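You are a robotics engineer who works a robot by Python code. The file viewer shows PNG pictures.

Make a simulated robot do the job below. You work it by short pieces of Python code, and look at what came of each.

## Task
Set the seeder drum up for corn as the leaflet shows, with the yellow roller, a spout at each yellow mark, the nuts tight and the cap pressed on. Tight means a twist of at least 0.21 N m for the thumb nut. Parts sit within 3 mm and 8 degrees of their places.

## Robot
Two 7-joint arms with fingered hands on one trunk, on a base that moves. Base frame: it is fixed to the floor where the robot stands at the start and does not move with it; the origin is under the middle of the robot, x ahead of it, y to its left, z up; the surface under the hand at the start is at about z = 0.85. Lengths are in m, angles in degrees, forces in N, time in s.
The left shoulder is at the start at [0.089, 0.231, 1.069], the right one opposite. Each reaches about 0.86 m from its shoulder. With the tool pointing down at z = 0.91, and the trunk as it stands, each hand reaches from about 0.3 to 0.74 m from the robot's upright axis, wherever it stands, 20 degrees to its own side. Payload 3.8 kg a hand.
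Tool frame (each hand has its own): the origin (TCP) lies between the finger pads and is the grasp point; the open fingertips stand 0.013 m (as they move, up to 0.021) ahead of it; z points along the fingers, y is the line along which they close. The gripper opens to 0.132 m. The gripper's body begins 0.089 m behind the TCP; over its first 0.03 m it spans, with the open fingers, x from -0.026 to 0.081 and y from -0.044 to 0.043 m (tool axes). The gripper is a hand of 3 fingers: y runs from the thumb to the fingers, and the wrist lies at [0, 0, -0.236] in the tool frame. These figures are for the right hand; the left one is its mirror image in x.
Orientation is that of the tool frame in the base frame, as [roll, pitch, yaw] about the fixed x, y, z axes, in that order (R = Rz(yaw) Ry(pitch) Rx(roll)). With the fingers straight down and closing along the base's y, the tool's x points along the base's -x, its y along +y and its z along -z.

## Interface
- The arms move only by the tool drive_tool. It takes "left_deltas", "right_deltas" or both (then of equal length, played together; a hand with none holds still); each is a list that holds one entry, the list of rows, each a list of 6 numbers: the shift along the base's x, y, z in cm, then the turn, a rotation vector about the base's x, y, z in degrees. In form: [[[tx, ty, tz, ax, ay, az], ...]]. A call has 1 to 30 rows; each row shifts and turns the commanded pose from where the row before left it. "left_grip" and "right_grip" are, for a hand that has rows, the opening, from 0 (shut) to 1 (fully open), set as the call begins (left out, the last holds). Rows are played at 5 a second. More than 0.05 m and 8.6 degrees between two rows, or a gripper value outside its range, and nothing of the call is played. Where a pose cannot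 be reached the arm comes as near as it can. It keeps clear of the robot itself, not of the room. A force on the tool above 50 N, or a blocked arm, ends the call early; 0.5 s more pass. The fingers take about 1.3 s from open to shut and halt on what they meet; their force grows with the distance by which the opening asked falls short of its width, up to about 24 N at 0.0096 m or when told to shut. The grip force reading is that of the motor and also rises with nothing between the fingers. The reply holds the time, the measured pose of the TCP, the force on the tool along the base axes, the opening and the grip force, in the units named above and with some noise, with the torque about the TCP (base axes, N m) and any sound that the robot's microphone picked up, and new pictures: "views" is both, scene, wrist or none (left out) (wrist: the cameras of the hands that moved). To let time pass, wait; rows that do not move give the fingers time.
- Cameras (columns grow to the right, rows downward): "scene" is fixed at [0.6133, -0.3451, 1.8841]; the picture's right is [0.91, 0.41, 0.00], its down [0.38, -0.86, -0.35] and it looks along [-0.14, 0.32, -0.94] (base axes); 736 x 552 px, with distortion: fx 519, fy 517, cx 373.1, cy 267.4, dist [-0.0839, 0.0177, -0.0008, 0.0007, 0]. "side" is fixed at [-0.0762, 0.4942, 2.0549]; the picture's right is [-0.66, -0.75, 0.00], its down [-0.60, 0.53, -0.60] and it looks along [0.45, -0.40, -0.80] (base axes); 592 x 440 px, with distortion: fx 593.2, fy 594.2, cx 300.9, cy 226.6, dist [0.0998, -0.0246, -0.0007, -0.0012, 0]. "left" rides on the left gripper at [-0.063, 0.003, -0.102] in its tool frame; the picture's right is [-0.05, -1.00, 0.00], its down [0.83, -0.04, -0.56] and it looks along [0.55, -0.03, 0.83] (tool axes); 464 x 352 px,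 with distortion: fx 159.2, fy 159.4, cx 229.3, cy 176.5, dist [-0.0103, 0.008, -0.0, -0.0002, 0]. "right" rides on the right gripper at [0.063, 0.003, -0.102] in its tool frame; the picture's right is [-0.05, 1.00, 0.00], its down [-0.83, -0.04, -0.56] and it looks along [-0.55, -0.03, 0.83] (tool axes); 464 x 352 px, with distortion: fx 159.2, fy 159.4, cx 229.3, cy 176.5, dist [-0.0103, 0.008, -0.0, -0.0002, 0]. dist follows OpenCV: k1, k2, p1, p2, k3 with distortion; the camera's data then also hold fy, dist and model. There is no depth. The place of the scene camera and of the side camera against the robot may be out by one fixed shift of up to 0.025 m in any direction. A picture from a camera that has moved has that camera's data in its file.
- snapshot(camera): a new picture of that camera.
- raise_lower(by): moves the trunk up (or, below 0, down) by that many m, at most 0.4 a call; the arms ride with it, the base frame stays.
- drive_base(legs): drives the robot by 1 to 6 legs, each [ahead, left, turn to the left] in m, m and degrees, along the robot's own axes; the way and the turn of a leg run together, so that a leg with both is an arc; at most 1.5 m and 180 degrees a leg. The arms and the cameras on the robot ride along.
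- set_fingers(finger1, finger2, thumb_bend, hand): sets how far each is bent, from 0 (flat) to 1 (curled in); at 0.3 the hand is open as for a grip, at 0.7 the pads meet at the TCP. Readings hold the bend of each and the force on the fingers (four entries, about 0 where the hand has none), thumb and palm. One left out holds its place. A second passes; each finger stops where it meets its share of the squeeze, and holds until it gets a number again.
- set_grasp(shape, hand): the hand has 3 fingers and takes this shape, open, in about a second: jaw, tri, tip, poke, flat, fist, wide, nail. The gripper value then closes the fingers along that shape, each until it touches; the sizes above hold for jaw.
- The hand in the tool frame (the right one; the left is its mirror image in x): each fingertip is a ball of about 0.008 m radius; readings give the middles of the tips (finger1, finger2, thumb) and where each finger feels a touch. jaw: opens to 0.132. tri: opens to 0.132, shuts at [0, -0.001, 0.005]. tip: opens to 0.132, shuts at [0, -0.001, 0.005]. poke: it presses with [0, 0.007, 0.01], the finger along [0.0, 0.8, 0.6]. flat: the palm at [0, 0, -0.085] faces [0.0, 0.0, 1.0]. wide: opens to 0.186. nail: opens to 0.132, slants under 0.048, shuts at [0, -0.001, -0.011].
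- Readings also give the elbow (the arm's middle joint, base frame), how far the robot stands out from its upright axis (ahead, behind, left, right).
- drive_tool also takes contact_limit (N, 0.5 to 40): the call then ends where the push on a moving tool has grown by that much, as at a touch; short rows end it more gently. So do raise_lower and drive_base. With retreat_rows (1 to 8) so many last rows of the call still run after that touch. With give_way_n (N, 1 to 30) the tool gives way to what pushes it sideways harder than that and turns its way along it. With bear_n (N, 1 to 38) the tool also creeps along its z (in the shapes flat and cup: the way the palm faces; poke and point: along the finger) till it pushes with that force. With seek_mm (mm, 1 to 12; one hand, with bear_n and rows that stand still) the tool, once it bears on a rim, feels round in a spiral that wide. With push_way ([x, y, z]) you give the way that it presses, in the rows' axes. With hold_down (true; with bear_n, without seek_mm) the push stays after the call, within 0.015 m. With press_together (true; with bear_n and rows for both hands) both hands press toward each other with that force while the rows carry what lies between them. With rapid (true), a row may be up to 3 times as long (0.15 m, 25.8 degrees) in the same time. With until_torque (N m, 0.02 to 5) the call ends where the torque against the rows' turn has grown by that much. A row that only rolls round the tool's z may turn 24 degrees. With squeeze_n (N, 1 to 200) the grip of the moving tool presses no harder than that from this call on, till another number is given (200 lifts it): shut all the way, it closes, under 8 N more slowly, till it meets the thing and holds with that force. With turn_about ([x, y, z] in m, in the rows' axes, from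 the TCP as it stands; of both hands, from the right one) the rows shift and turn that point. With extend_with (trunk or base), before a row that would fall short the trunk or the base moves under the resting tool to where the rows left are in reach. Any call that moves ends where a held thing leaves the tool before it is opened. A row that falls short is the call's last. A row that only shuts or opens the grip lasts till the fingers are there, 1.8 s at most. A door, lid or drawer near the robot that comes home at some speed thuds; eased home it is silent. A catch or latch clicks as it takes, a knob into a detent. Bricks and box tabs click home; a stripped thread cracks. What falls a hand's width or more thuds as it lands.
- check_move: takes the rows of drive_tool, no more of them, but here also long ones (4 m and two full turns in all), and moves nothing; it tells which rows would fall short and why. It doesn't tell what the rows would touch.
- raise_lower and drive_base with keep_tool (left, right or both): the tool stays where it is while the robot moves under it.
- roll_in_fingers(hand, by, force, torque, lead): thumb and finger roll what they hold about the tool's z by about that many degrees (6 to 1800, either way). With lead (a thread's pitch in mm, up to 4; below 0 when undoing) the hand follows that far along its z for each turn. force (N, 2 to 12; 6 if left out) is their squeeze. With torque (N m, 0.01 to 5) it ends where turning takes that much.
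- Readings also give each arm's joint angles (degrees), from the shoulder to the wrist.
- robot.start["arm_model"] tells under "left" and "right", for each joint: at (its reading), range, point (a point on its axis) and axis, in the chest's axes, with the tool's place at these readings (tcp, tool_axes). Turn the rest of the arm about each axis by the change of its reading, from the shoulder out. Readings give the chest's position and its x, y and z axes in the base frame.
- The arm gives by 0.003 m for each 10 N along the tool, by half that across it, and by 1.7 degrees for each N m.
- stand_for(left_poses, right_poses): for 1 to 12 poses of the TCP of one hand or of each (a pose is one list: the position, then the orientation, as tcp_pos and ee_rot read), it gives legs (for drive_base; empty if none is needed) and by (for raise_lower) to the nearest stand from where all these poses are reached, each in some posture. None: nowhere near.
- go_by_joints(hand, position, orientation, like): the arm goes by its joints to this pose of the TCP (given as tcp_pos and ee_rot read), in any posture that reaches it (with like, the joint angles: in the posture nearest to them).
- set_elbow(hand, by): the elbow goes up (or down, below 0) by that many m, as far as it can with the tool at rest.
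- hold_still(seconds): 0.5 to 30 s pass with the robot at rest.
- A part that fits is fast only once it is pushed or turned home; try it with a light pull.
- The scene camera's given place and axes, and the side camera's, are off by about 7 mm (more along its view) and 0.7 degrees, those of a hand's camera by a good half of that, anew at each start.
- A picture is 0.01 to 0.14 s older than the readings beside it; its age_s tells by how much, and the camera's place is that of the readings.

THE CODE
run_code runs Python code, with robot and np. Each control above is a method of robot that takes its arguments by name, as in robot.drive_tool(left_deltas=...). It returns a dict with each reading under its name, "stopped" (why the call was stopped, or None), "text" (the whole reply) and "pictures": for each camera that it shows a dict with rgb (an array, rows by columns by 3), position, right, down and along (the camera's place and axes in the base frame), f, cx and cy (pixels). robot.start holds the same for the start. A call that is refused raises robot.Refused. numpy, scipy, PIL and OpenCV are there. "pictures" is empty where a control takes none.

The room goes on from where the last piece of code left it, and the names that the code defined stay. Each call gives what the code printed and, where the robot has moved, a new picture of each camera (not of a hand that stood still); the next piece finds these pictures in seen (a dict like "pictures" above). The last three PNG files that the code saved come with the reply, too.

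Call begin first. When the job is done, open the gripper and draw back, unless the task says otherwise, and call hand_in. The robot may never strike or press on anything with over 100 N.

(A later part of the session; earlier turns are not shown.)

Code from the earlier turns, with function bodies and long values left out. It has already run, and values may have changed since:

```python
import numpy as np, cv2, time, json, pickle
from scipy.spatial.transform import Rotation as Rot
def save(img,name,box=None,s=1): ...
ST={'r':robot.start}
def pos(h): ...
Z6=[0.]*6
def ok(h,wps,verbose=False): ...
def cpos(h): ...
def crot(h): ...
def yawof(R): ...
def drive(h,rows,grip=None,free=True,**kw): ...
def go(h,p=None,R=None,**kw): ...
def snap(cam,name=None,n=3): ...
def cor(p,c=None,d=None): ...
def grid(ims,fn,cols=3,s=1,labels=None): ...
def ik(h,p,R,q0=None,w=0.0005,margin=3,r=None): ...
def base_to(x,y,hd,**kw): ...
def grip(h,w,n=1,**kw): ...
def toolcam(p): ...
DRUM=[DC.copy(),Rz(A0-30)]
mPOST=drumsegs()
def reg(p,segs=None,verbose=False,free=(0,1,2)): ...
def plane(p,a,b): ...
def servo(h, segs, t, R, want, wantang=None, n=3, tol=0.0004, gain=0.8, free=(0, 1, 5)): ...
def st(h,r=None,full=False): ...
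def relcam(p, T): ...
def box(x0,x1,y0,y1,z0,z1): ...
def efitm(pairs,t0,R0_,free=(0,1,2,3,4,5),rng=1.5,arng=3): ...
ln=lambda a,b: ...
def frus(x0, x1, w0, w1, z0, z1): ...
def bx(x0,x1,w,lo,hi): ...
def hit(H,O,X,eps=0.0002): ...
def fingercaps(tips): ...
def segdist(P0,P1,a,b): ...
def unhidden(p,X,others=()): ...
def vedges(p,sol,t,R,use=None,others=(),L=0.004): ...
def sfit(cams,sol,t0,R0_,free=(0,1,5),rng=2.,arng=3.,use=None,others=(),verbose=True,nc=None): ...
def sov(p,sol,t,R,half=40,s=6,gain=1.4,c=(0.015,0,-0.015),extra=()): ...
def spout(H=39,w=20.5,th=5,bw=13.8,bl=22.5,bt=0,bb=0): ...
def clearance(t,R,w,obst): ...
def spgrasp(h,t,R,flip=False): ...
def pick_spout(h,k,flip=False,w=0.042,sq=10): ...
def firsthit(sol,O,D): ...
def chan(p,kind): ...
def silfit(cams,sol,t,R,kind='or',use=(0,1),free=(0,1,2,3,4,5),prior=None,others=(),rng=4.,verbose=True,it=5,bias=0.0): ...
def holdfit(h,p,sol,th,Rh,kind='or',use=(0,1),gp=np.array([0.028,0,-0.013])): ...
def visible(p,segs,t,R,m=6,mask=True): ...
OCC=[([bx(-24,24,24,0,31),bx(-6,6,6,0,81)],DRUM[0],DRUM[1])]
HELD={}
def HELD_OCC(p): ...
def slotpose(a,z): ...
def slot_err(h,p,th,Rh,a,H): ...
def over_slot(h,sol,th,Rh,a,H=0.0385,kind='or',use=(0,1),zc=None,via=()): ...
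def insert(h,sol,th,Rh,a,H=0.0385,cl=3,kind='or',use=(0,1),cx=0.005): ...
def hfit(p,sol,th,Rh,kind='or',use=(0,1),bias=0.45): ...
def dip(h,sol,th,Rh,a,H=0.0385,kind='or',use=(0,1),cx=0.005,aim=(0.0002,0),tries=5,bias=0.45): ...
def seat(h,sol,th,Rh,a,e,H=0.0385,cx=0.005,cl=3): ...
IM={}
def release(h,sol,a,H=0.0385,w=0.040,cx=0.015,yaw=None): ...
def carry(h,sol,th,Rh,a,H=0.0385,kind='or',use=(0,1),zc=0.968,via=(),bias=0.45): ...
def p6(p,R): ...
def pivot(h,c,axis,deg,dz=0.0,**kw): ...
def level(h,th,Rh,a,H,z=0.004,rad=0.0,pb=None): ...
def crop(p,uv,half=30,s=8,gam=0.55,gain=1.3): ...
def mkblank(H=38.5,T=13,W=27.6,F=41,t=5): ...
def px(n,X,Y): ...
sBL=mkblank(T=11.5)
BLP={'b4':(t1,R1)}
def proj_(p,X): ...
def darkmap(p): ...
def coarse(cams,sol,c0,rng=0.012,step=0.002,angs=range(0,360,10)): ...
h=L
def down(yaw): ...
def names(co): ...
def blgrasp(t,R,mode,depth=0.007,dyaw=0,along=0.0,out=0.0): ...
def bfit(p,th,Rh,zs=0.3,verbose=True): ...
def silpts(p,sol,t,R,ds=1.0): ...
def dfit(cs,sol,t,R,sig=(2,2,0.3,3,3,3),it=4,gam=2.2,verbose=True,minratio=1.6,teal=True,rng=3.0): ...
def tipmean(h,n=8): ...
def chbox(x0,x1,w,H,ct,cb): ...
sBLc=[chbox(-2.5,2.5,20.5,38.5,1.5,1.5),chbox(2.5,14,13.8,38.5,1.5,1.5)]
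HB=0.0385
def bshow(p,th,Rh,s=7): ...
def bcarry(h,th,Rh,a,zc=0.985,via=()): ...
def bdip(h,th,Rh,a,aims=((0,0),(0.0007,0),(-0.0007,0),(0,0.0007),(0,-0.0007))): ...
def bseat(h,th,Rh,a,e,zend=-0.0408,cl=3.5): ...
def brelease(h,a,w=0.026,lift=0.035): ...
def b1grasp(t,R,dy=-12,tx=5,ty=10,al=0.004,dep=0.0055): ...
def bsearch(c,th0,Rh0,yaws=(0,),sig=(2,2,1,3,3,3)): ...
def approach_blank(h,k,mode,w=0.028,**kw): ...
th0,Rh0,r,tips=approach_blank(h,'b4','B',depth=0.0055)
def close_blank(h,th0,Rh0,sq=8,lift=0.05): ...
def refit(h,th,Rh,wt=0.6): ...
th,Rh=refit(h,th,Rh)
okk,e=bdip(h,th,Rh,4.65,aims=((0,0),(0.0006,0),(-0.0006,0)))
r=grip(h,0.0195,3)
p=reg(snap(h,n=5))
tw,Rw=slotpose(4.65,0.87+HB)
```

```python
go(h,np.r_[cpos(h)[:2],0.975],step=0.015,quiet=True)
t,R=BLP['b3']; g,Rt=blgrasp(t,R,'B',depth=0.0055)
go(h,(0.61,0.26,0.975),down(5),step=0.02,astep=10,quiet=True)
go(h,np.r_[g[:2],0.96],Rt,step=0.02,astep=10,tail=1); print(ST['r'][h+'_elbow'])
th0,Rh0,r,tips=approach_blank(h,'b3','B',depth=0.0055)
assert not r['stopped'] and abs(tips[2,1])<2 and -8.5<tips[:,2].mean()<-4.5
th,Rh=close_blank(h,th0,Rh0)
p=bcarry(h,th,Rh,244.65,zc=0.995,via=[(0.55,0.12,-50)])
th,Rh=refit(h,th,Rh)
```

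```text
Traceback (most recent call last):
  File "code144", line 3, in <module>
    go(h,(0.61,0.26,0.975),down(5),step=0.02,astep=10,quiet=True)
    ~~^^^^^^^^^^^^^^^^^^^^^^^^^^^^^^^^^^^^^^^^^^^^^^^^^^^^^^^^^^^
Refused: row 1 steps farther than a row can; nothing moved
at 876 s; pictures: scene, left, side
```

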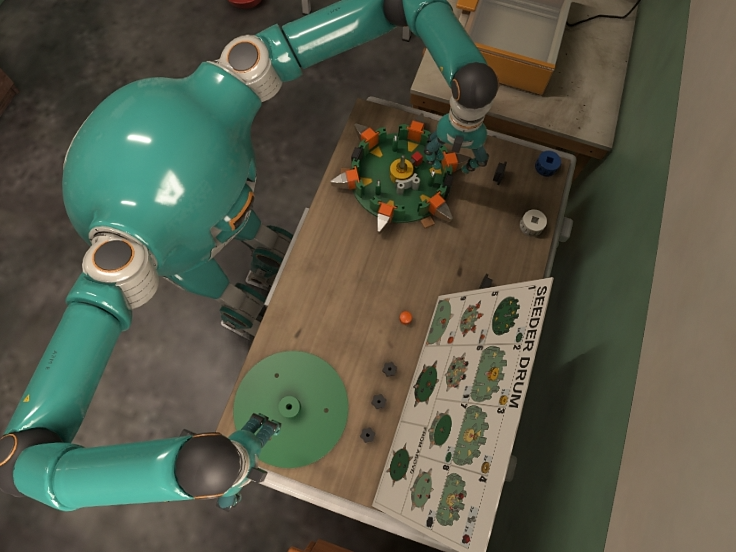

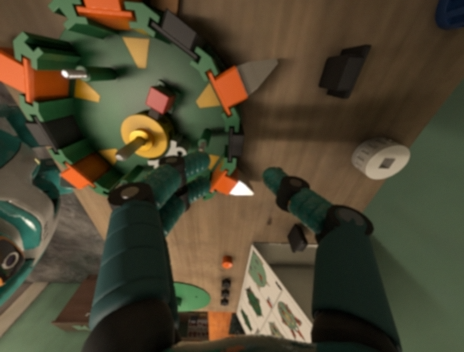

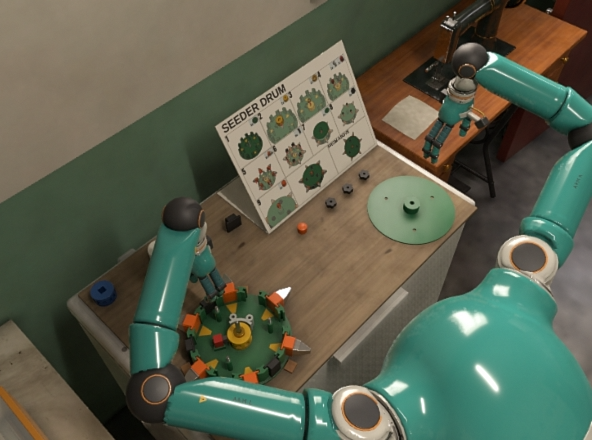

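```python
print(cpos(h),pos(h),yawof(crot(h)))
go(h,(0.61,0.26,0.975),down(5),step=0.02,astep=8,quiet=True)
go(h,np.r_[g[:2],0.96],Rt,step=0.02,astep=8,tail=1); print(ST['r'][h+'_elbow'])
th0,Rh0,r,tips=approach_blank(h,'b3','B',depth=0.0055)
assert not r['stopped'] and abs(tips[2,1])<2 and -8.5<tips[:,2].mean()<-4.5
th,Rh=close_blank(h,th0,Rh0)
p=bcarry(h,th,Rh,244.65,zc=0.995,via=[(0.55,0.12,-50)])
th,Rh=refit(h,th,Rh)
```

```text
[0.5553 0.2222 0.9751] [0.5543 0.2224 0.9756] 94.882780622133
L t881 [0.652  0.3031 0.9598] yaw -84.6 z [-0.004  0.005 -1.   ] F [-0.6, -0.3, 0.4] T [0.05, 0.0, -0.01] w 0.0398 g 0.0 j [117, 67, -65, 65, -87, 106, -149] 
[0.382, 0.3991, 1.1163]
sfit [0.57 0.24 0.   0.   0.   0.24] score 0.80 [0.6565 0.3021 0.901 ] up [0. 0. 1.] ang -174.2
dfit [656.32 302.07 901.  ] [  -0.     0.  -175.7] n 75 bias 0.01 mad 0.11
L t886 [0.6518 0.3029 0.8998] yaw -86.1 z [-0.002 -0.002 -1.   ] F [0.4, 0.16, -0.38] T [0.0, 0.02, 0.01] w 0.0291 g 0.1 j [110, 68, -66, 70, -87, 98, -149] 
dfit [656.65 302.25 901.  ] [  -0.     0.  -175.8] n 93 bias 0.12 mad 0.08
before [-0.1  5.4 -0.7] [179.9  -0.2 -90.2]
tips in blank frame [[-15.9, 11.5, -5.8], [-16.9, -11.7, -5.7], [27.9, -0.4, -4.8]]
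L t892 [0.6516 0.3024 0.951 ] yaw -86.1 z [-0.002 -0.002 -1.   ] F [-0.4, 0.04, 0.25] T [0.02, 0.0, 0.03] w 0.0117 g 7.8 j [115, 68, -66, 66, -86, 104, -150] 
   el [0.3792, 0.4062, 1.116] tips [[-0.0127, 0.0143, 0.0061], [0.0121, 0.0135, 0.0047], [0.0005, -0.0143, 0.004]] ff [4.1, 3.6, 0.0, 0.0, 7.8, 0.0] bend [0.67, 0.66, 0.66]
   >> left_touch: [[-0.0108, 0.0086, 0.0046], [0.0117, 0.0077, 0.0053], [0.0, -0.0087, 0.0039]]
sfit [0.77 0.08 0.   0.   0.   0.  ] score 0.93 [-0.0002  0.0047 -0.0007] up [-0.001 -0.003 -1.   ] ang -90.2
dfit [-0.32  4.8  -0.8 ] [-179.9    0.4  -88.7] n 106 bias -0.05 mad 0.10
L t900 [0.408  0.1221 0.9653] yaw -24.1 z [ 0.     0.009 -1.   ] F [0.03, -0.19, -0.51] T [0.0, -0.02, -0.01] w 0.0117 g 8.5 j [130, 73, -70, 126, -64, 95, -29] 
slot err rad,tan,z mm [-1.24 -0.1  16.98] rot [-0.1  0.1  0. ] reg [0.5 0.5 0.7]
slot err rad,tan,z mm [ 0.34 -0.3   4.68] rot [-0.1 -0.  -0.1] reg [0.2 0.4 0.5]
dfit [-0.16  4.77 -0.9 ] [-179.5    0.3  -88.2] n 101 bias -0.03 mad 0.16
at 901 s; pictures: scene, left, side, b.png, a.png
```

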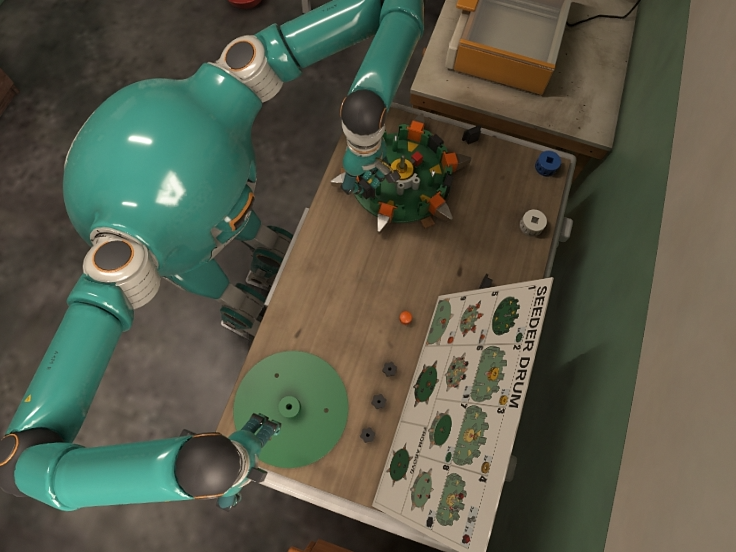

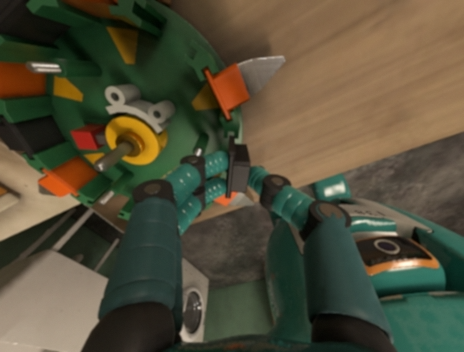

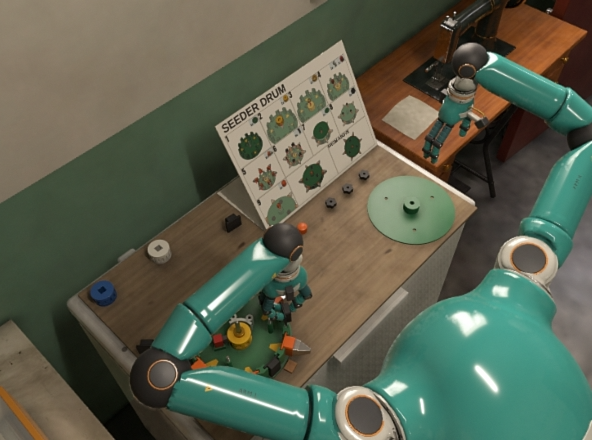

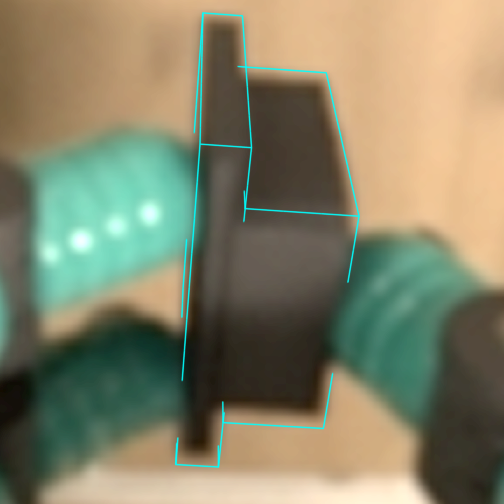

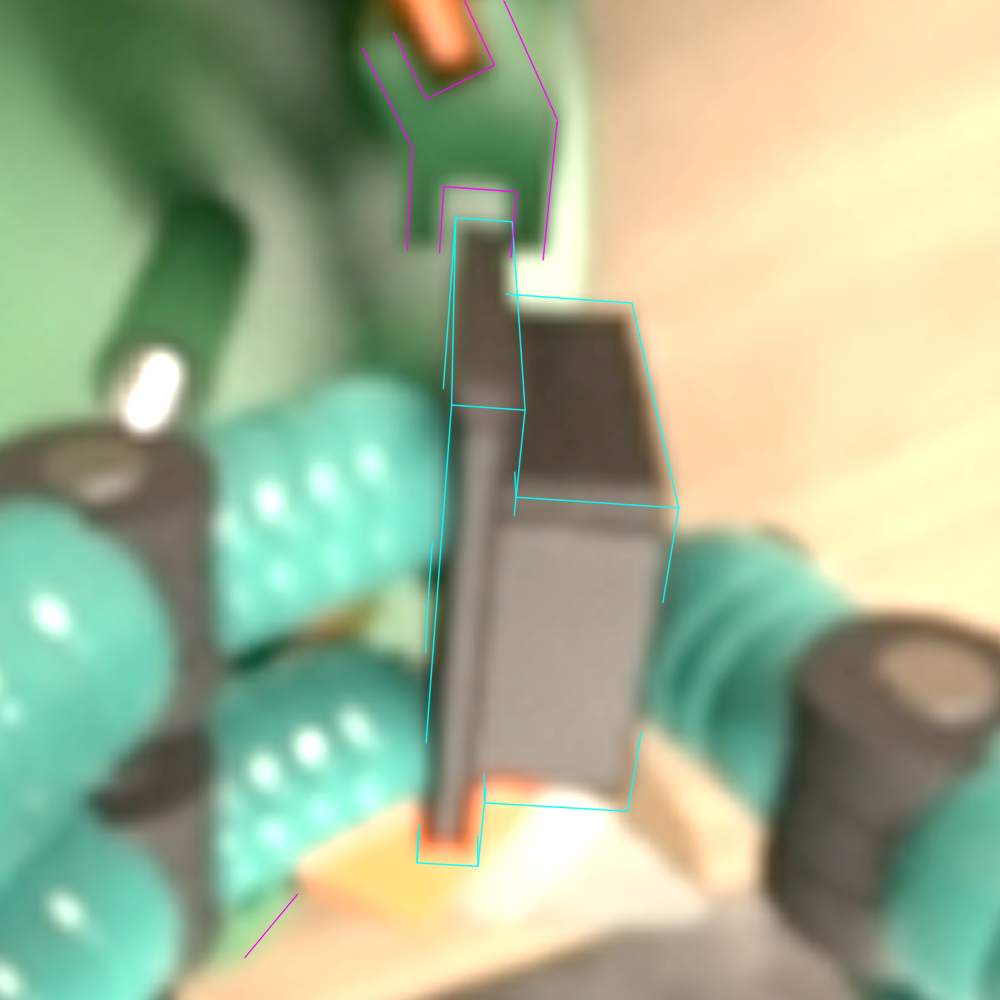

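```python
def stud_finish(h,th,Rh,a):
    r=go(h,np.r_[cpos(h)[:2],0.9228],step=0.002,contact_limit=2.5,tail=2); print(r['stopped'])
    p=reg(snap(h,n=4)); e,rv=slot_err(h,p,th,Rh,a,HB); im=bshow(p,th,Rh,6)
    if e[2]>-0.018: save(im,'a.png'); return False
    if r['stopped']: go(h,cpos(h)+[0,0,0.002],step=0.002,quiet=True)
    r=grip(h,0.0195,3); st(h); print([l for l in r['text'].split('\n') if 'sound' in l.lower() or 'heard' in l.lower()]); HELD.pop(h,None)
    go(h,cpos(h)+[0,0,0.02],step=0.004,tail=1,contact_limit=3,quiet=True); grip(h,0.036,2)
    p=reg(snap(h,n=5)); tw,Rw=slotpose(a,0.87+HB); OCC.append((sBL,tw,Rw))
    grid([im,sov(p,sBL,tw,Rw,50,6,2.4,c=(0.003,0,-0.005),extra=[(visible(p,mPOST,*DRUM),*DRUM)])],'r.png',2); return True
okk,e=bdip(h,th,Rh,244.65,aims=((-0.0003,0),(0.0004,0),(-0.0008,0))); print(okk)
if okk: print(stud_finish(h,th,Rh,244.65))
else: save(IM['dip'],'c.png')
```

```text
slot err rad,tan,z mm [ 0.32 -0.24  4.76] rot [ 0.1  0.  -0.4] reg [0.2 0.4 0.5]
slot err rad,tan,z mm [0.16 0.06 0.94] rot [ 0.1  0.1 -0.3] reg [0.6 0.2 0.3]
slot err rad,tan,z mm [0.05 0.03 1.97] rot [ 0.1  0.  -0.3] reg [ 0.7 -0.1  0.4]
L t905 [0.4066 0.1212 0.9405] yaw -24.1 z [-0.     0.008 -1.   ] F [-0.52, 0.17, -0.45] T [0.03, -0.01, -0.04] w 0.0117 g 8.4 j [127, 73, -71, 128, -68, 92, -28] 
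dfit [ 2.18  4.17 -0.88] [-174.5   -1.   -86.9] n 86 bias -0.26 mad 0.29
 dip: slot err rad,tan,z mm [-0.16 -0.06 -7.49] rot [ 0.1  0.1 -0.3] reg [ 0.9  0.2 -0.4]
True
L t908 [0.4084 0.1209 0.9219] yaw -24.1 z [ 0.     0.009 -1.   ] F [0.01, 0.1, -0.62] T [0.0, 0.0, 0.0] w 0.0117 g 7.7 j [125, 72, -72, 130, -70, 91, -28] 
None
slot err rad,tan,z mm [ -0.42   0.54 -25.64] rot [ 0.1  0.2 -0.3] reg [ 0.9 -0.1 -0.5]
L t909 [0.4085 0.1209 0.922 ] yaw -24.1 z [-0.     0.008 -1.   ] F [-0.08, -0.09, -0.1] T [0.01, 0.01, -0.03] w 0.0181 g 0.0 j [125, 72, -72, 130, -70, 91, -28] 
[]
True
at 912 s; pictures: scene, left, side, r.png
```

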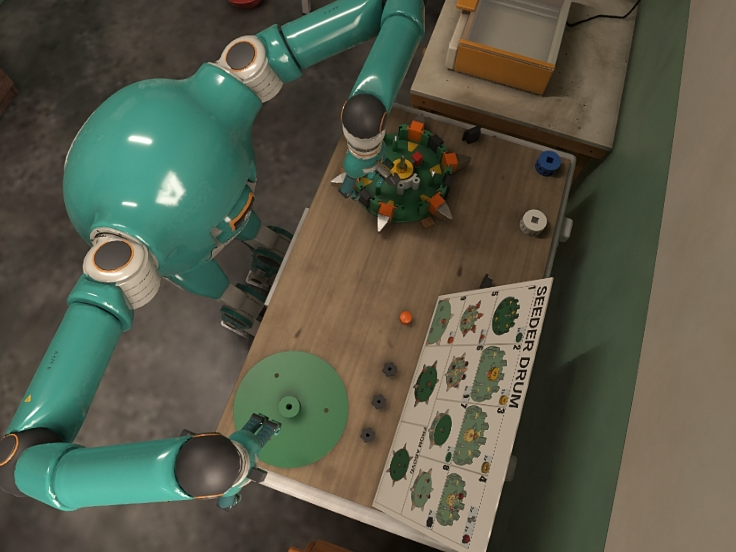

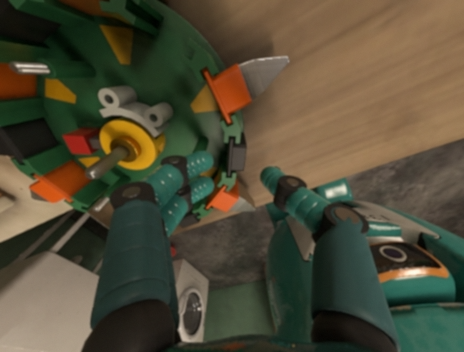

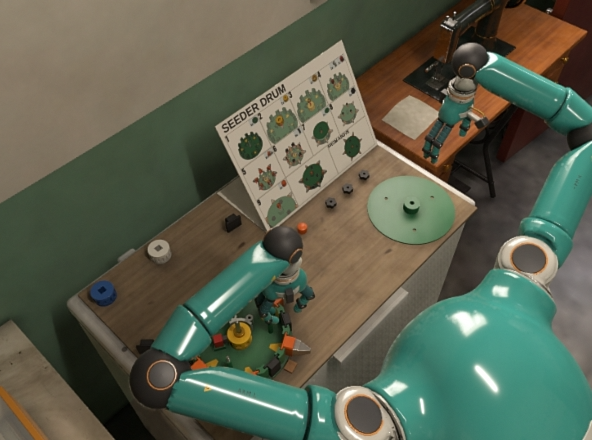

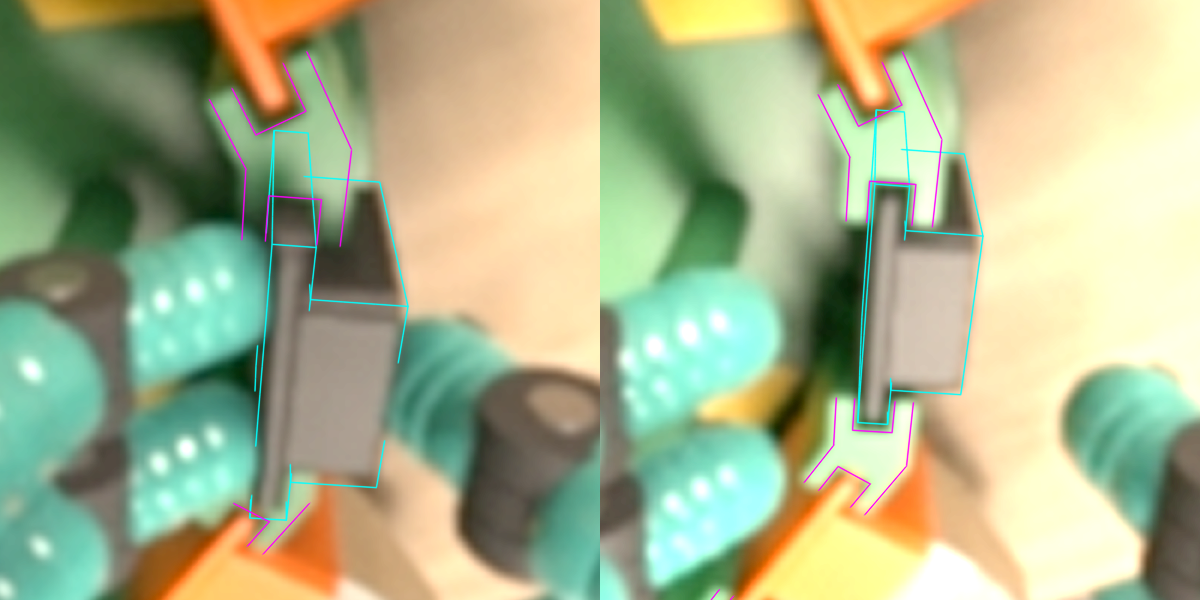

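```python
go(h,np.r_[cpos(h)[:2],0.985],step=0.015,quiet=True)
t,R=BLP['b2']; g,Rt=blgrasp(t,R,'B',depth=0.0055)
print(clearance(g,Rt,0.028,{str(i):o_ for i,o_ in enumerate(OCC[1:])}))
go(h,np.r_[g[:2],0.985],Rt,step=0.025,astep=8,quiet=True)
th0,Rh0,r,tips=approach_blank(h,'b2','B',depth=0.0055)
assert not r['stopped'] and abs(tips[2,1])<2 and -8.5<tips[:,2].mean()<-4.5
th,Rh=close_blank(h,th0,Rh0)
tw,Rw=slotpose(124.65,0.93); pt=tw+Rw[:,0]*0.00575
bx_,by_,bh_=ST['r']['robot x, y, heading']
for b in [(0.025,-0.02),(-0.02,-0.02),(-0.02,-0.08),(-0.02,-0.12),(0.0,-0.15)]:
    q=np.array(ST['r'][h+'_joint angles'],float)
    for yw in (100,160,214.65): q,er=ik(h,pt-[b[0]-bx_,b[1]-by_,0],down(yw),q)
    print(b,q.round(),er)
```

```text
{}
sfit [-0.26 -0.98  0.    0.    0.    0.17] score 1.02 [0.5585 0.3739 0.901 ] up [0. 0. 1.] ang -42.5
dfit [559.38 374.72 901.  ] [ -0.    0.  -42.5] n 93 bias 0.37 mad 0.07
L t920 [0.5625 0.3712 0.8994] yaw 47.5 z [-0.004 -0.001 -1.   ] F [0.13, -0.02, -0.07] T [0.0, 0.0, 0.03] w 0.0276 g 0.1 j [113, 90, -78, 92, -78, 91, -15] 
dfit [559.69 373.42 901.  ] [  0.   -0.  -42.7] n 106 bias 0.33 mad 0.08
before [ 0.9  4.2 -0.9] [-179.8    0.1  -89.9]
tips in blank frame [[-17.9, 12.7, -6.0], [-17.5, -11.2, -7.4], [27.6, 1.2, -4.5]]
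L t927 [0.5621 0.3706 0.9509] yaw 47.5 z [-0.001 -0.001 -1.   ] F [-0.15, 0.01, -0.04] T [0.0, 0.03, 0.01] w 0.0143 g 7.7 j [119, 90, -78, 89, -76, 97, -15] 
   el [0.2889, 0.4805, 1.1427] tips [[-0.0124, 0.0155, 0.0052], [0.0115, 0.0151, 0.0047], [-0.0002, -0.0148, 0.0046]] ff [3.1, 3.0, 0.0, 0.0, 6.0, 0.1] bend [0.66, 0.66, 0.66]
   >> left_touch: [[-0.0112, 0.0081, 0.0044], [0.0121, 0.0083, 0.0054], [-0.0001, -0.0075, 0.0041]]
sfit [-0.97 -1.06  0.    0.    0.    0.  ] score 1.14 [ 0.002   0.0052 -0.0009] up [ 0.003  0.001 -1.   ] ang -89.9
dfit [ 2.28  5.2  -1.03] [-177.5    0.2  -88.2] n 78 bias 0.30 mad 0.17
(0.025, -0.02) [122. 108. -77. 132. -69.  91. 177.] 6.155927735658756e-05
(-0.02, -0.02) [124. 102. -81. 123. -71.  91. 174.] 5.8114495913142494e-05
(-0.02, -0.08) [119. 109. -79. 119. -72.  92. 162.] 5.736805234649161e-05
(-0.02, -0.12) [116. 112. -78. 115. -72.  92. 154.] 5.671959405891365e-05
(0.0, -0.15) [113. 118. -77. 115. -72.  91. 149.] 5.6951520582421745e-05
at 927 s; pictures: scene, left, side, a.png, b.png
```

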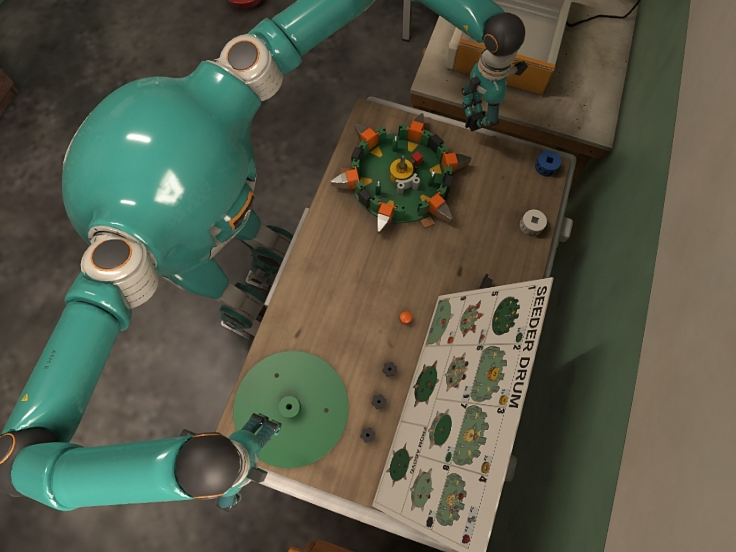

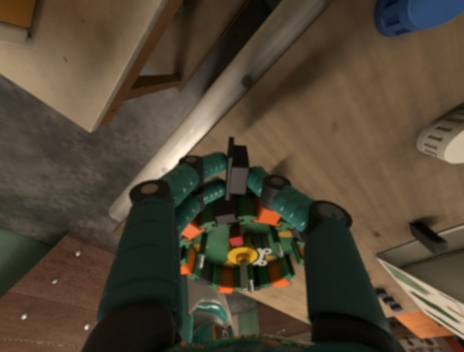

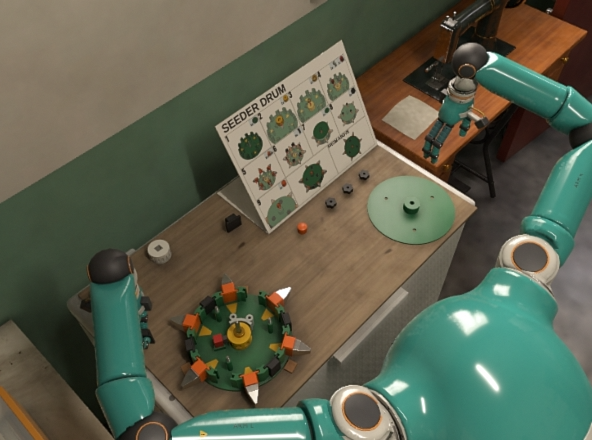

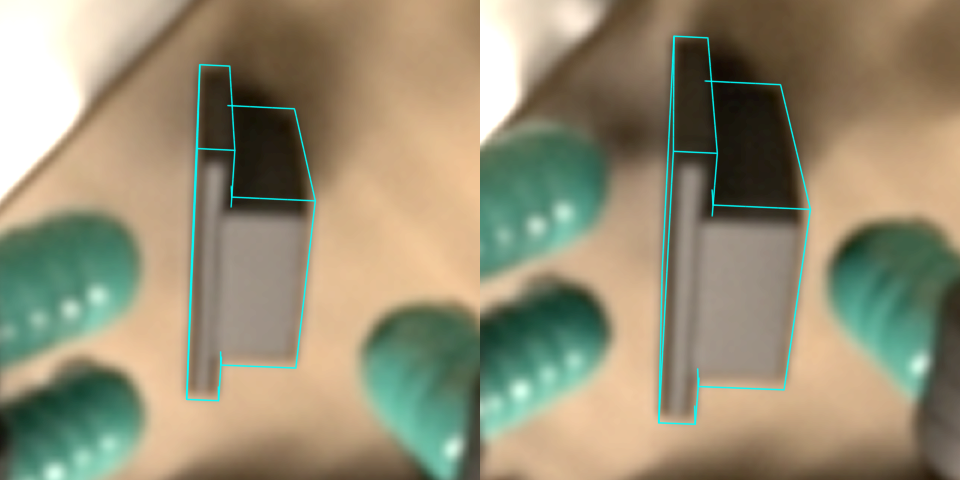

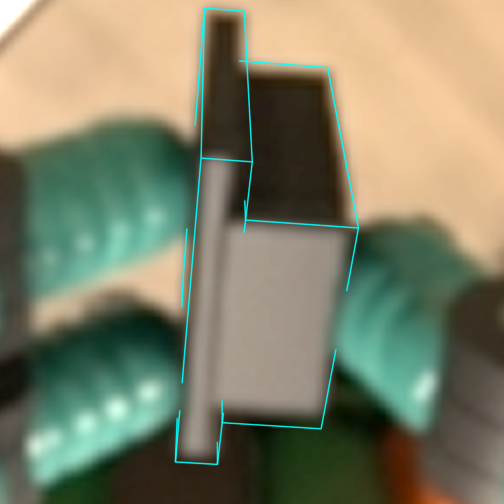

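```python
go(h,np.r_[cpos(h)[:2],0.995],step=0.015,quiet=True)
go(h,(0.57,0.38,0.995),down(100),step=0.02,astep=7,quiet=True)
base_to(-0.02,-0.11,0)
go(h,(0.47,0.33,0.995),down(170),step=0.02,astep=7,tail=2)
c=toolcam(snap(h,n=6)); th,Rh=dfit([c],sBLc,np.r_[th0[0],th[1],th0[2]],Rh0,sig=(1,2,0.3,2,0.7,2),teal=False); save(sov(c,sBL,th,Rh,36,7,2.0,c=(0.005,0,-0.015)),'b.png')
p=bcarry(h,th,Rh,124.65,zc=0.995)
t2,R2=dfit([toolcam(p)],sBLc,th,Rh,sig=(2,2,0.3,2,1,2),teal=False,minratio=1.3)
```

```text
[-0.0151, -0.1099, -0.1] [0.0285, -0.1094, 1.0507] None
L t932 [0.5223 0.2907 0.9936] yaw 100.3 z [-0.004  0.001 -1.   ] F [-0.42, 0.22, -0.21] T [0.01, 0.0, -0.01] w 0.0127 g 7.9 j [126, 88, -79, 81, -75, 103, 34] 
R t932 [ 0.4164 -0.5243  1.0207] yaw 0.4 z [-0.002 -0.    -1.   ] F [0.09, -0.34, -0.01] T [-0.01, -0.02, -0.01] w 0.0964 g 0.1 j [120, 105, -66, 103, 111, -108, -60] 
L t935 [0.4723 0.3305 0.9965] yaw 169.9 z [-0.004 -0.003 -1.   ] F [-0.36, -0.02, -0.36] T [-0.03, 0.02, -0.04] w 0.0127 g 8.1 j [125, 98, -78, 90, -74, 104, 102] 
dfit [ 0.79  4.61 -1.02] [-179.8   -0.5  -88.2] n 99 bias 0.17 mad 0.16
L t939 [0.3966 0.2977 0.9622] yaw -143.5 z [ 0.     0.009 -1.   ] F [-0.45, 0.18, -0.98] T [0.03, -0.01, 0.0] w 0.0128 g 7.7 j [121, 110, -76, 114, -70, 98, 159] 
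slot err rad,tan,z mm [-1.25 -1.04 15.31] rot [-0.1  0.1 -0. ] reg [-0.  -0.1  0.3]
slot err rad,tan,z mm [0.83 0.19 4.93] rot [-0.1  0.1  0. ] reg [-0.3 -0.1  0.4]
dfit [ 0.94  4.58 -1.1 ] [-179.2   -0.8  -88.4] n 106 bias 0.00 mad 0.15
at 941 s; pictures: scene, right, left, side, b.png, a.png
```

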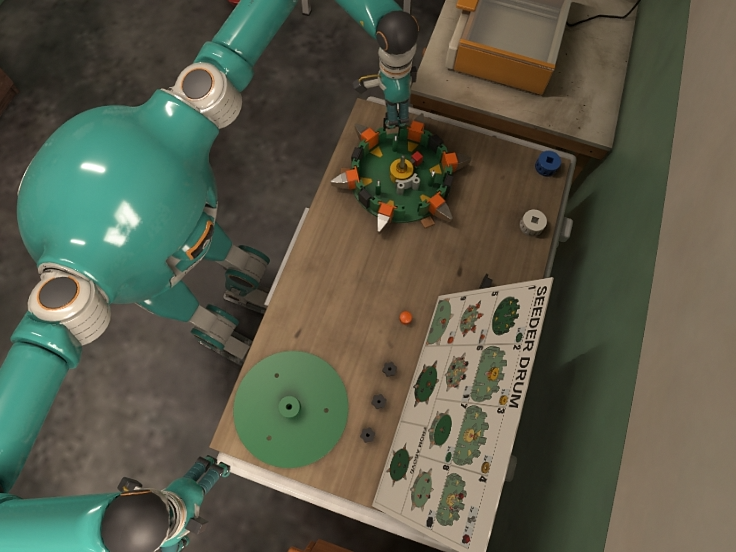

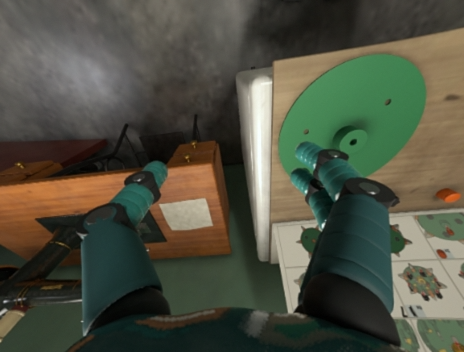

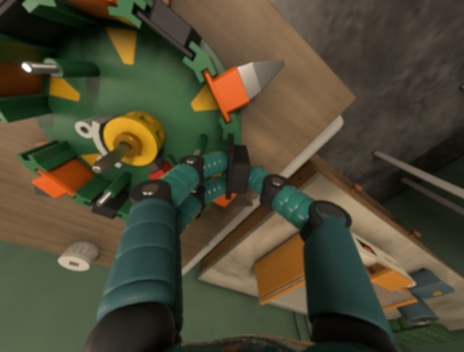

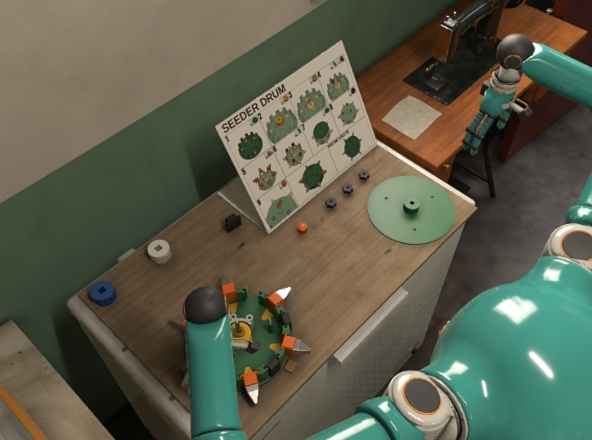

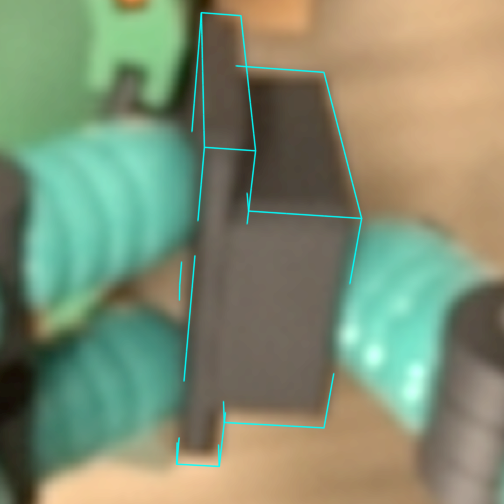

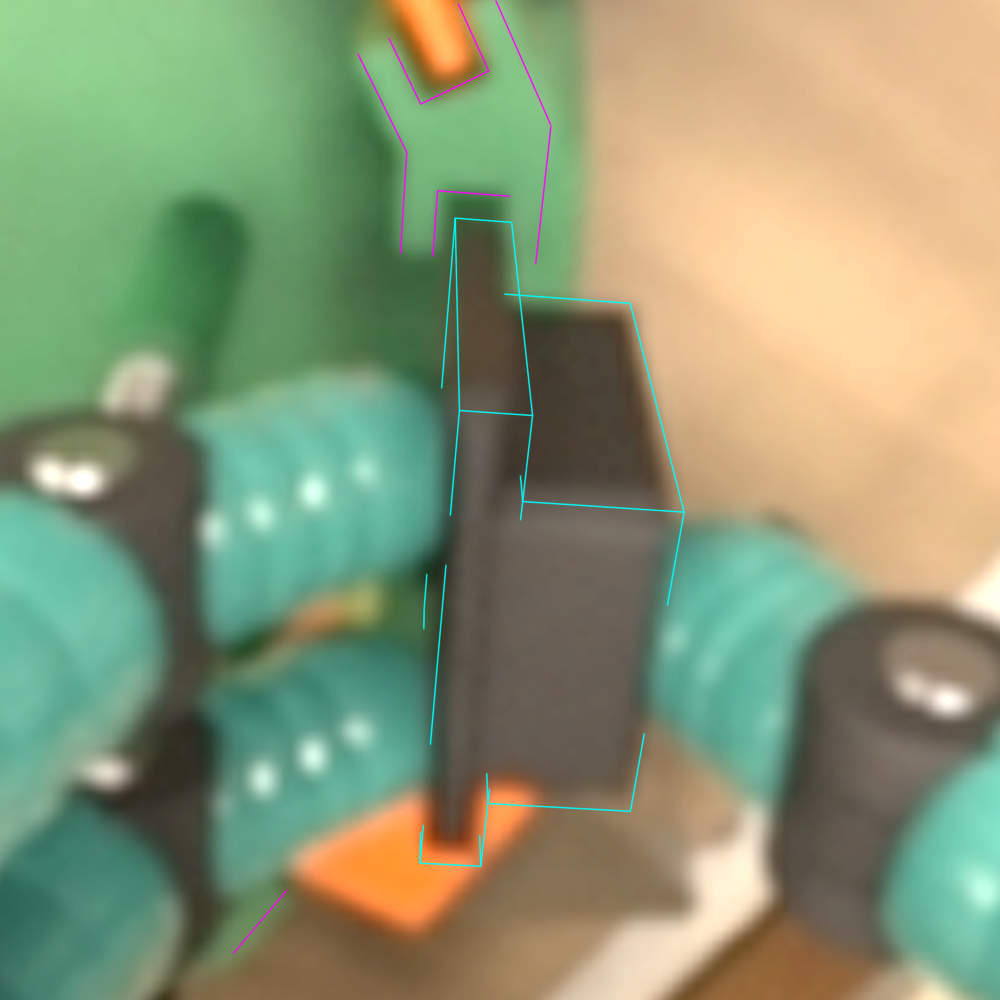

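```python
okk,e=bdip(h,th,Rh,124.65,aims=((-0.0003,0),(0.0004,0),(-0.0008,0))); print(okk)
if okk: print(stud_finish(h,th,Rh,124.65))
else: save(IM['dip'],'c.png')
```

```text
slot err rad,tan,z mm [0.83 0.19 4.94] rot [-0.1  0.1  0. ] reg [-0.3 -0.1  0.4]
slot err rad,tan,z mm [-0.54  0.16  1.41] rot [-0.1  0.1  0. ] reg [ 0.1 -0.3  0.2]
L t944 [0.3935 0.2984 0.9393] yaw -143.6 z [ 0.     0.009 -1.   ] F [0.11, 0.31, -0.33] T [-0.01, 0.0, -0.01] w 0.0128 g 7.9 j [118, 111, -78, 116, -72, 94, 159] 
dfit [ 1.81  4.56 -0.31] [-178.5   -0.3  -87.6] n 99 bias 0.16 mad 0.25
 dip: slot err rad,tan,z mm [-0.24 -0.19 -8.1 ] rot [-0.1  0.1 -0. ] reg [ 0.7 -0.5 -0.3]
True
L t946 [0.3925 0.2987 0.9259] yaw -143.6 z [ 0.     0.009 -1.   ] F [-0.1, 1.1, 0.2] T [0.0, -0.03, -0.01] w 0.0129 g 8.0 j [116, 111, -78, 117, -73, 91, 159] STOP: stopped in row 9 (left hand): the force on the tool changed by as much as was asked; the commanded pose now li
stopped in row 9 (left hand): the force on the tool changed by as much as was asked; the commanded pose now lies on the row's line, as far along as the tool got
slot err rad,tan,z mm [ -0.2    0.13 -21.59] rot [-0.1  0.2 -0.1] reg [ 0.8 -0.6 -0.1]
L t948 [0.3938 0.2984 0.9275] yaw -143.5 z [ 0.     0.009 -1.   ] F [0.03, 0.14, 0.13] T [0.03, 0.01, 0.05] w 0.0184 g 0.2 j [117, 111, -78, 117, -72, 92, 159] 
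[]
True
at 951 s; pictures: scene, left, side, r.png
```

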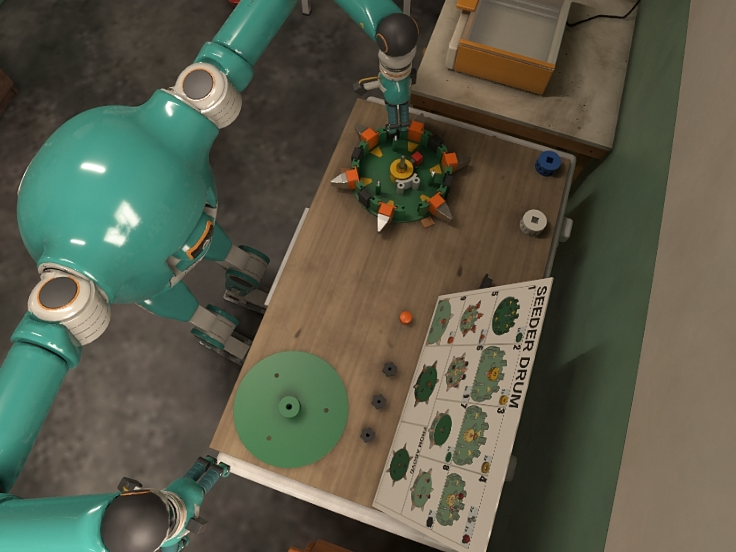

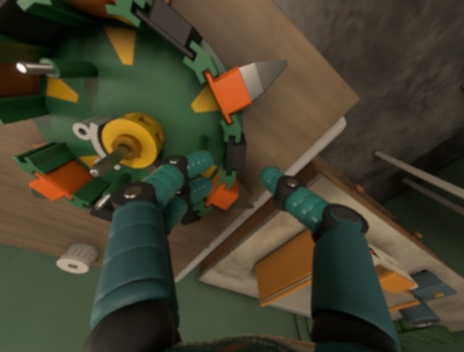

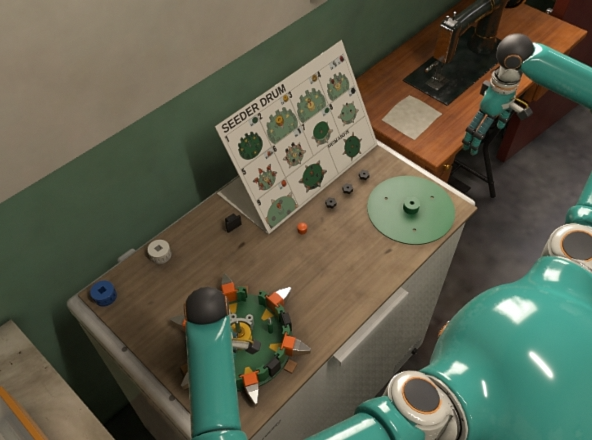

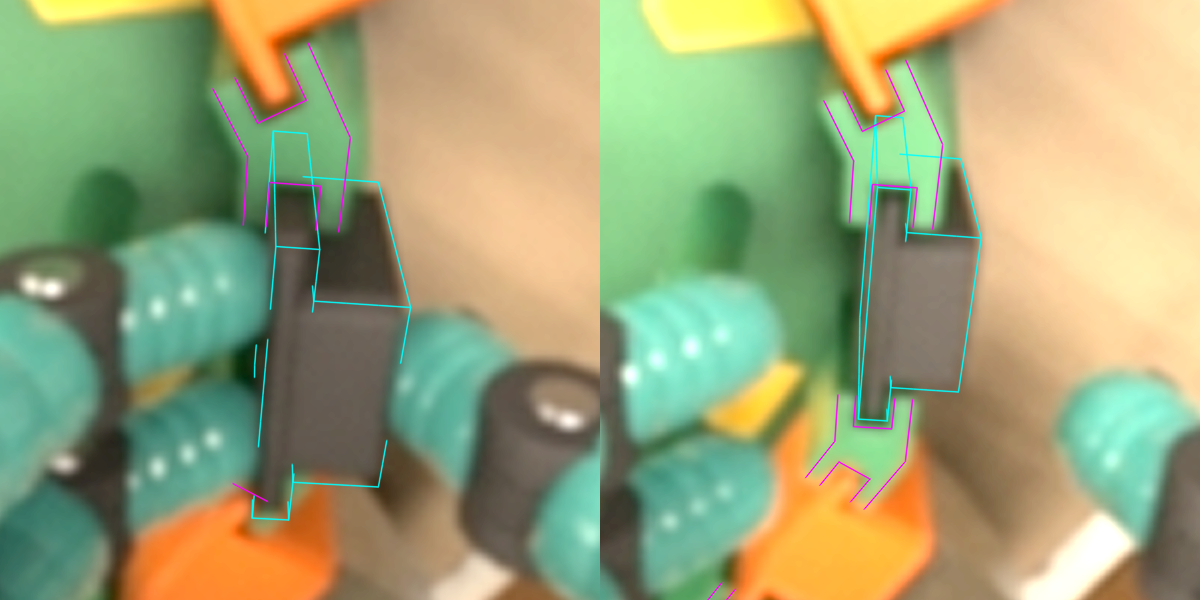

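```python
_blg=blgrasp
def blgrasp(t,R,mode,depth=0.007,dyaw=0,along=0.0,out=0.0,roll=0.0):
    g,Rt=_blg(t,R,mode,depth,dyaw,along,out); dR=Rot.from_rotvec(np.radians(roll)*R[:,0]).as_matrix(); c_=g+Rt[:,2]*0.0047
    return c_+dR@(g-c_),dR@Rt
go(h,np.r_[cpos(h)[:2],0.99],step=0.015,quiet=True)
go(h,(0.48,0.24,0.99),down(150),step=0.025,astep=8,quiet=True)
go(h,(0.54,0.13,0.975),down(89),step=0.025,astep=8,quiet=True)
base_to(0.035,-0.11,0)
t,R=BLP['b6']; g,Rt=blgrasp(t,R,'B',depth=0.0065,roll=-6); print(g,Rt[:,2])
print(ok(h,[(np.r_[g[:2],0.945]+[0,0.04,0],Rt),(np.r_[g[:2],0.93],Rt),(g,Rt)],verbose=True))
```

```text
[0.0315, -0.1113, 0.1] [0.0777, -0.1101, 1.0532] None
L t958 [0.5905 0.1302 0.9748] yaw 89.2 z [ 0.003 -0.002 -1.   ] F [-0.09, 0.05, -0.15] T [-0.01, -0.01, 0.0] w 0.0347 g 0.0 j [120, 71, -68, 88, -78, 103, 46] 
R t958 [ 0.4654 -0.5241  1.0202] yaw 0.5 z [-0.002 -0.    -1.   ] F [-0.31, -0.27, -0.23] T [-0.01, 0.05, -0.01] w 0.0964 g 0.1 j [120, 105, -66, 103, 111, -108, -60] 
[0.7088 0.0372 0.8992] [-0.0017 -0.1045 -0.9945]
every row is in reach
True
at 958 s; pictures: scene, right, left, side
```

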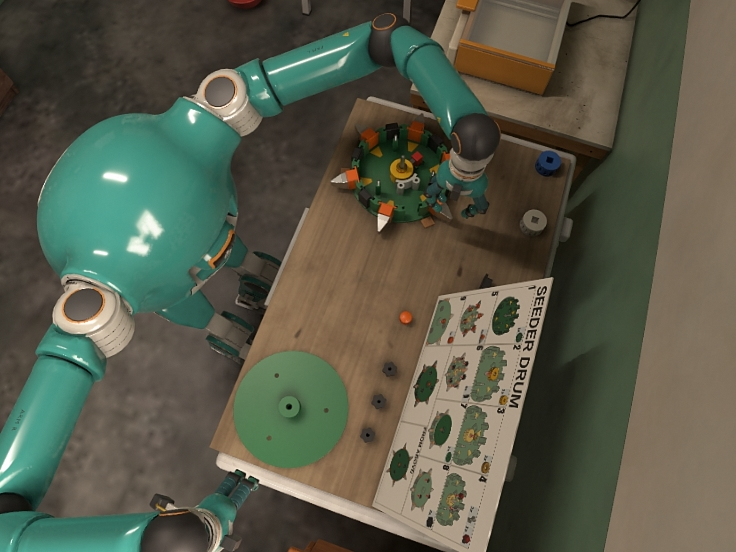

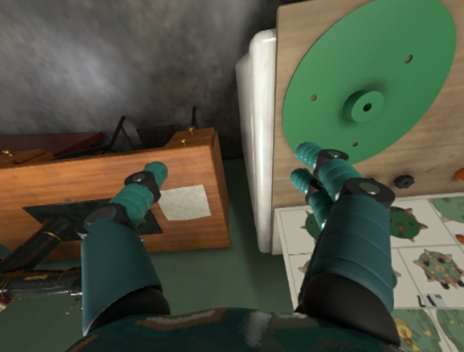

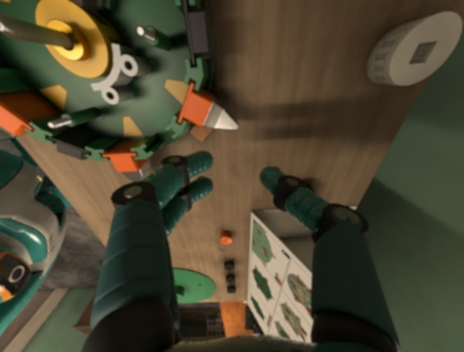

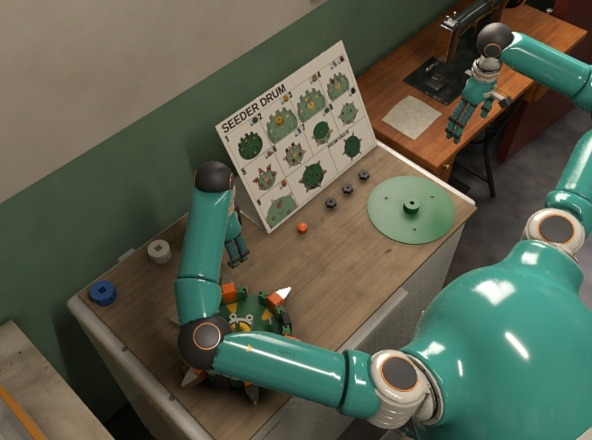

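```python
go(h,(0.69,0.085,0.94),Rt,step=0.02,astep=4,tail=1)
go(h,np.r_[g[:2],0.93],Rt,step=0.006,contact_limit=3,tail=2)
s=snap('scene',n=3); s2=snap('side',n=3)
p=cor(snap(h,n=4)); t,R=sfit([p],sBL,t,R,rng=2.0,arng=2); t,R=dfit([p],sBLc,t,R,sig=(2,2,0.05,0.05,0.05,2)); BLP['b6']=(t,R)
grid([crop(s,(515,260),75,4,0.8,1.2),crop(s2,(215,170),75,4,0.8,1.2),sov(p,sBL,t,R,50,6,2.0,c=(0.005,0,-0.015))],'a.png',3)
```

```text
L t960 [0.6905 0.0882 0.9405] yaw 89.0 z [-0.002 -0.103 -0.995] F [-0.3, -0.1, 0.2] T [0.01, 0.0, -0.02] w 0.0347 g 0.0 j [120, 52, -70, 55, -82, 99, 31] 
L t963 [0.7089 0.0368 0.93  ] yaw 89.1 z [ 0.    -0.099 -0.995] F [0.03, -0.01, -0.18] T [0.01, -0.01, 0.01] w 0.0347 g 0.0 j [122, 42, -71, 44, -84, 98, 30] 
sfit [-0.92  0.19  0.    0.    0.   -1.28] score 1.01 [0.7026 0.037  0.901 ] up [0. 0. 1.] ang -2.2
dfit [702.22  34.78 901.  ] [ 0.   0.  -2.3] n 71 bias 0.10 mad 0.07
at 963 s; pictures: scene, left, side, a.png
```

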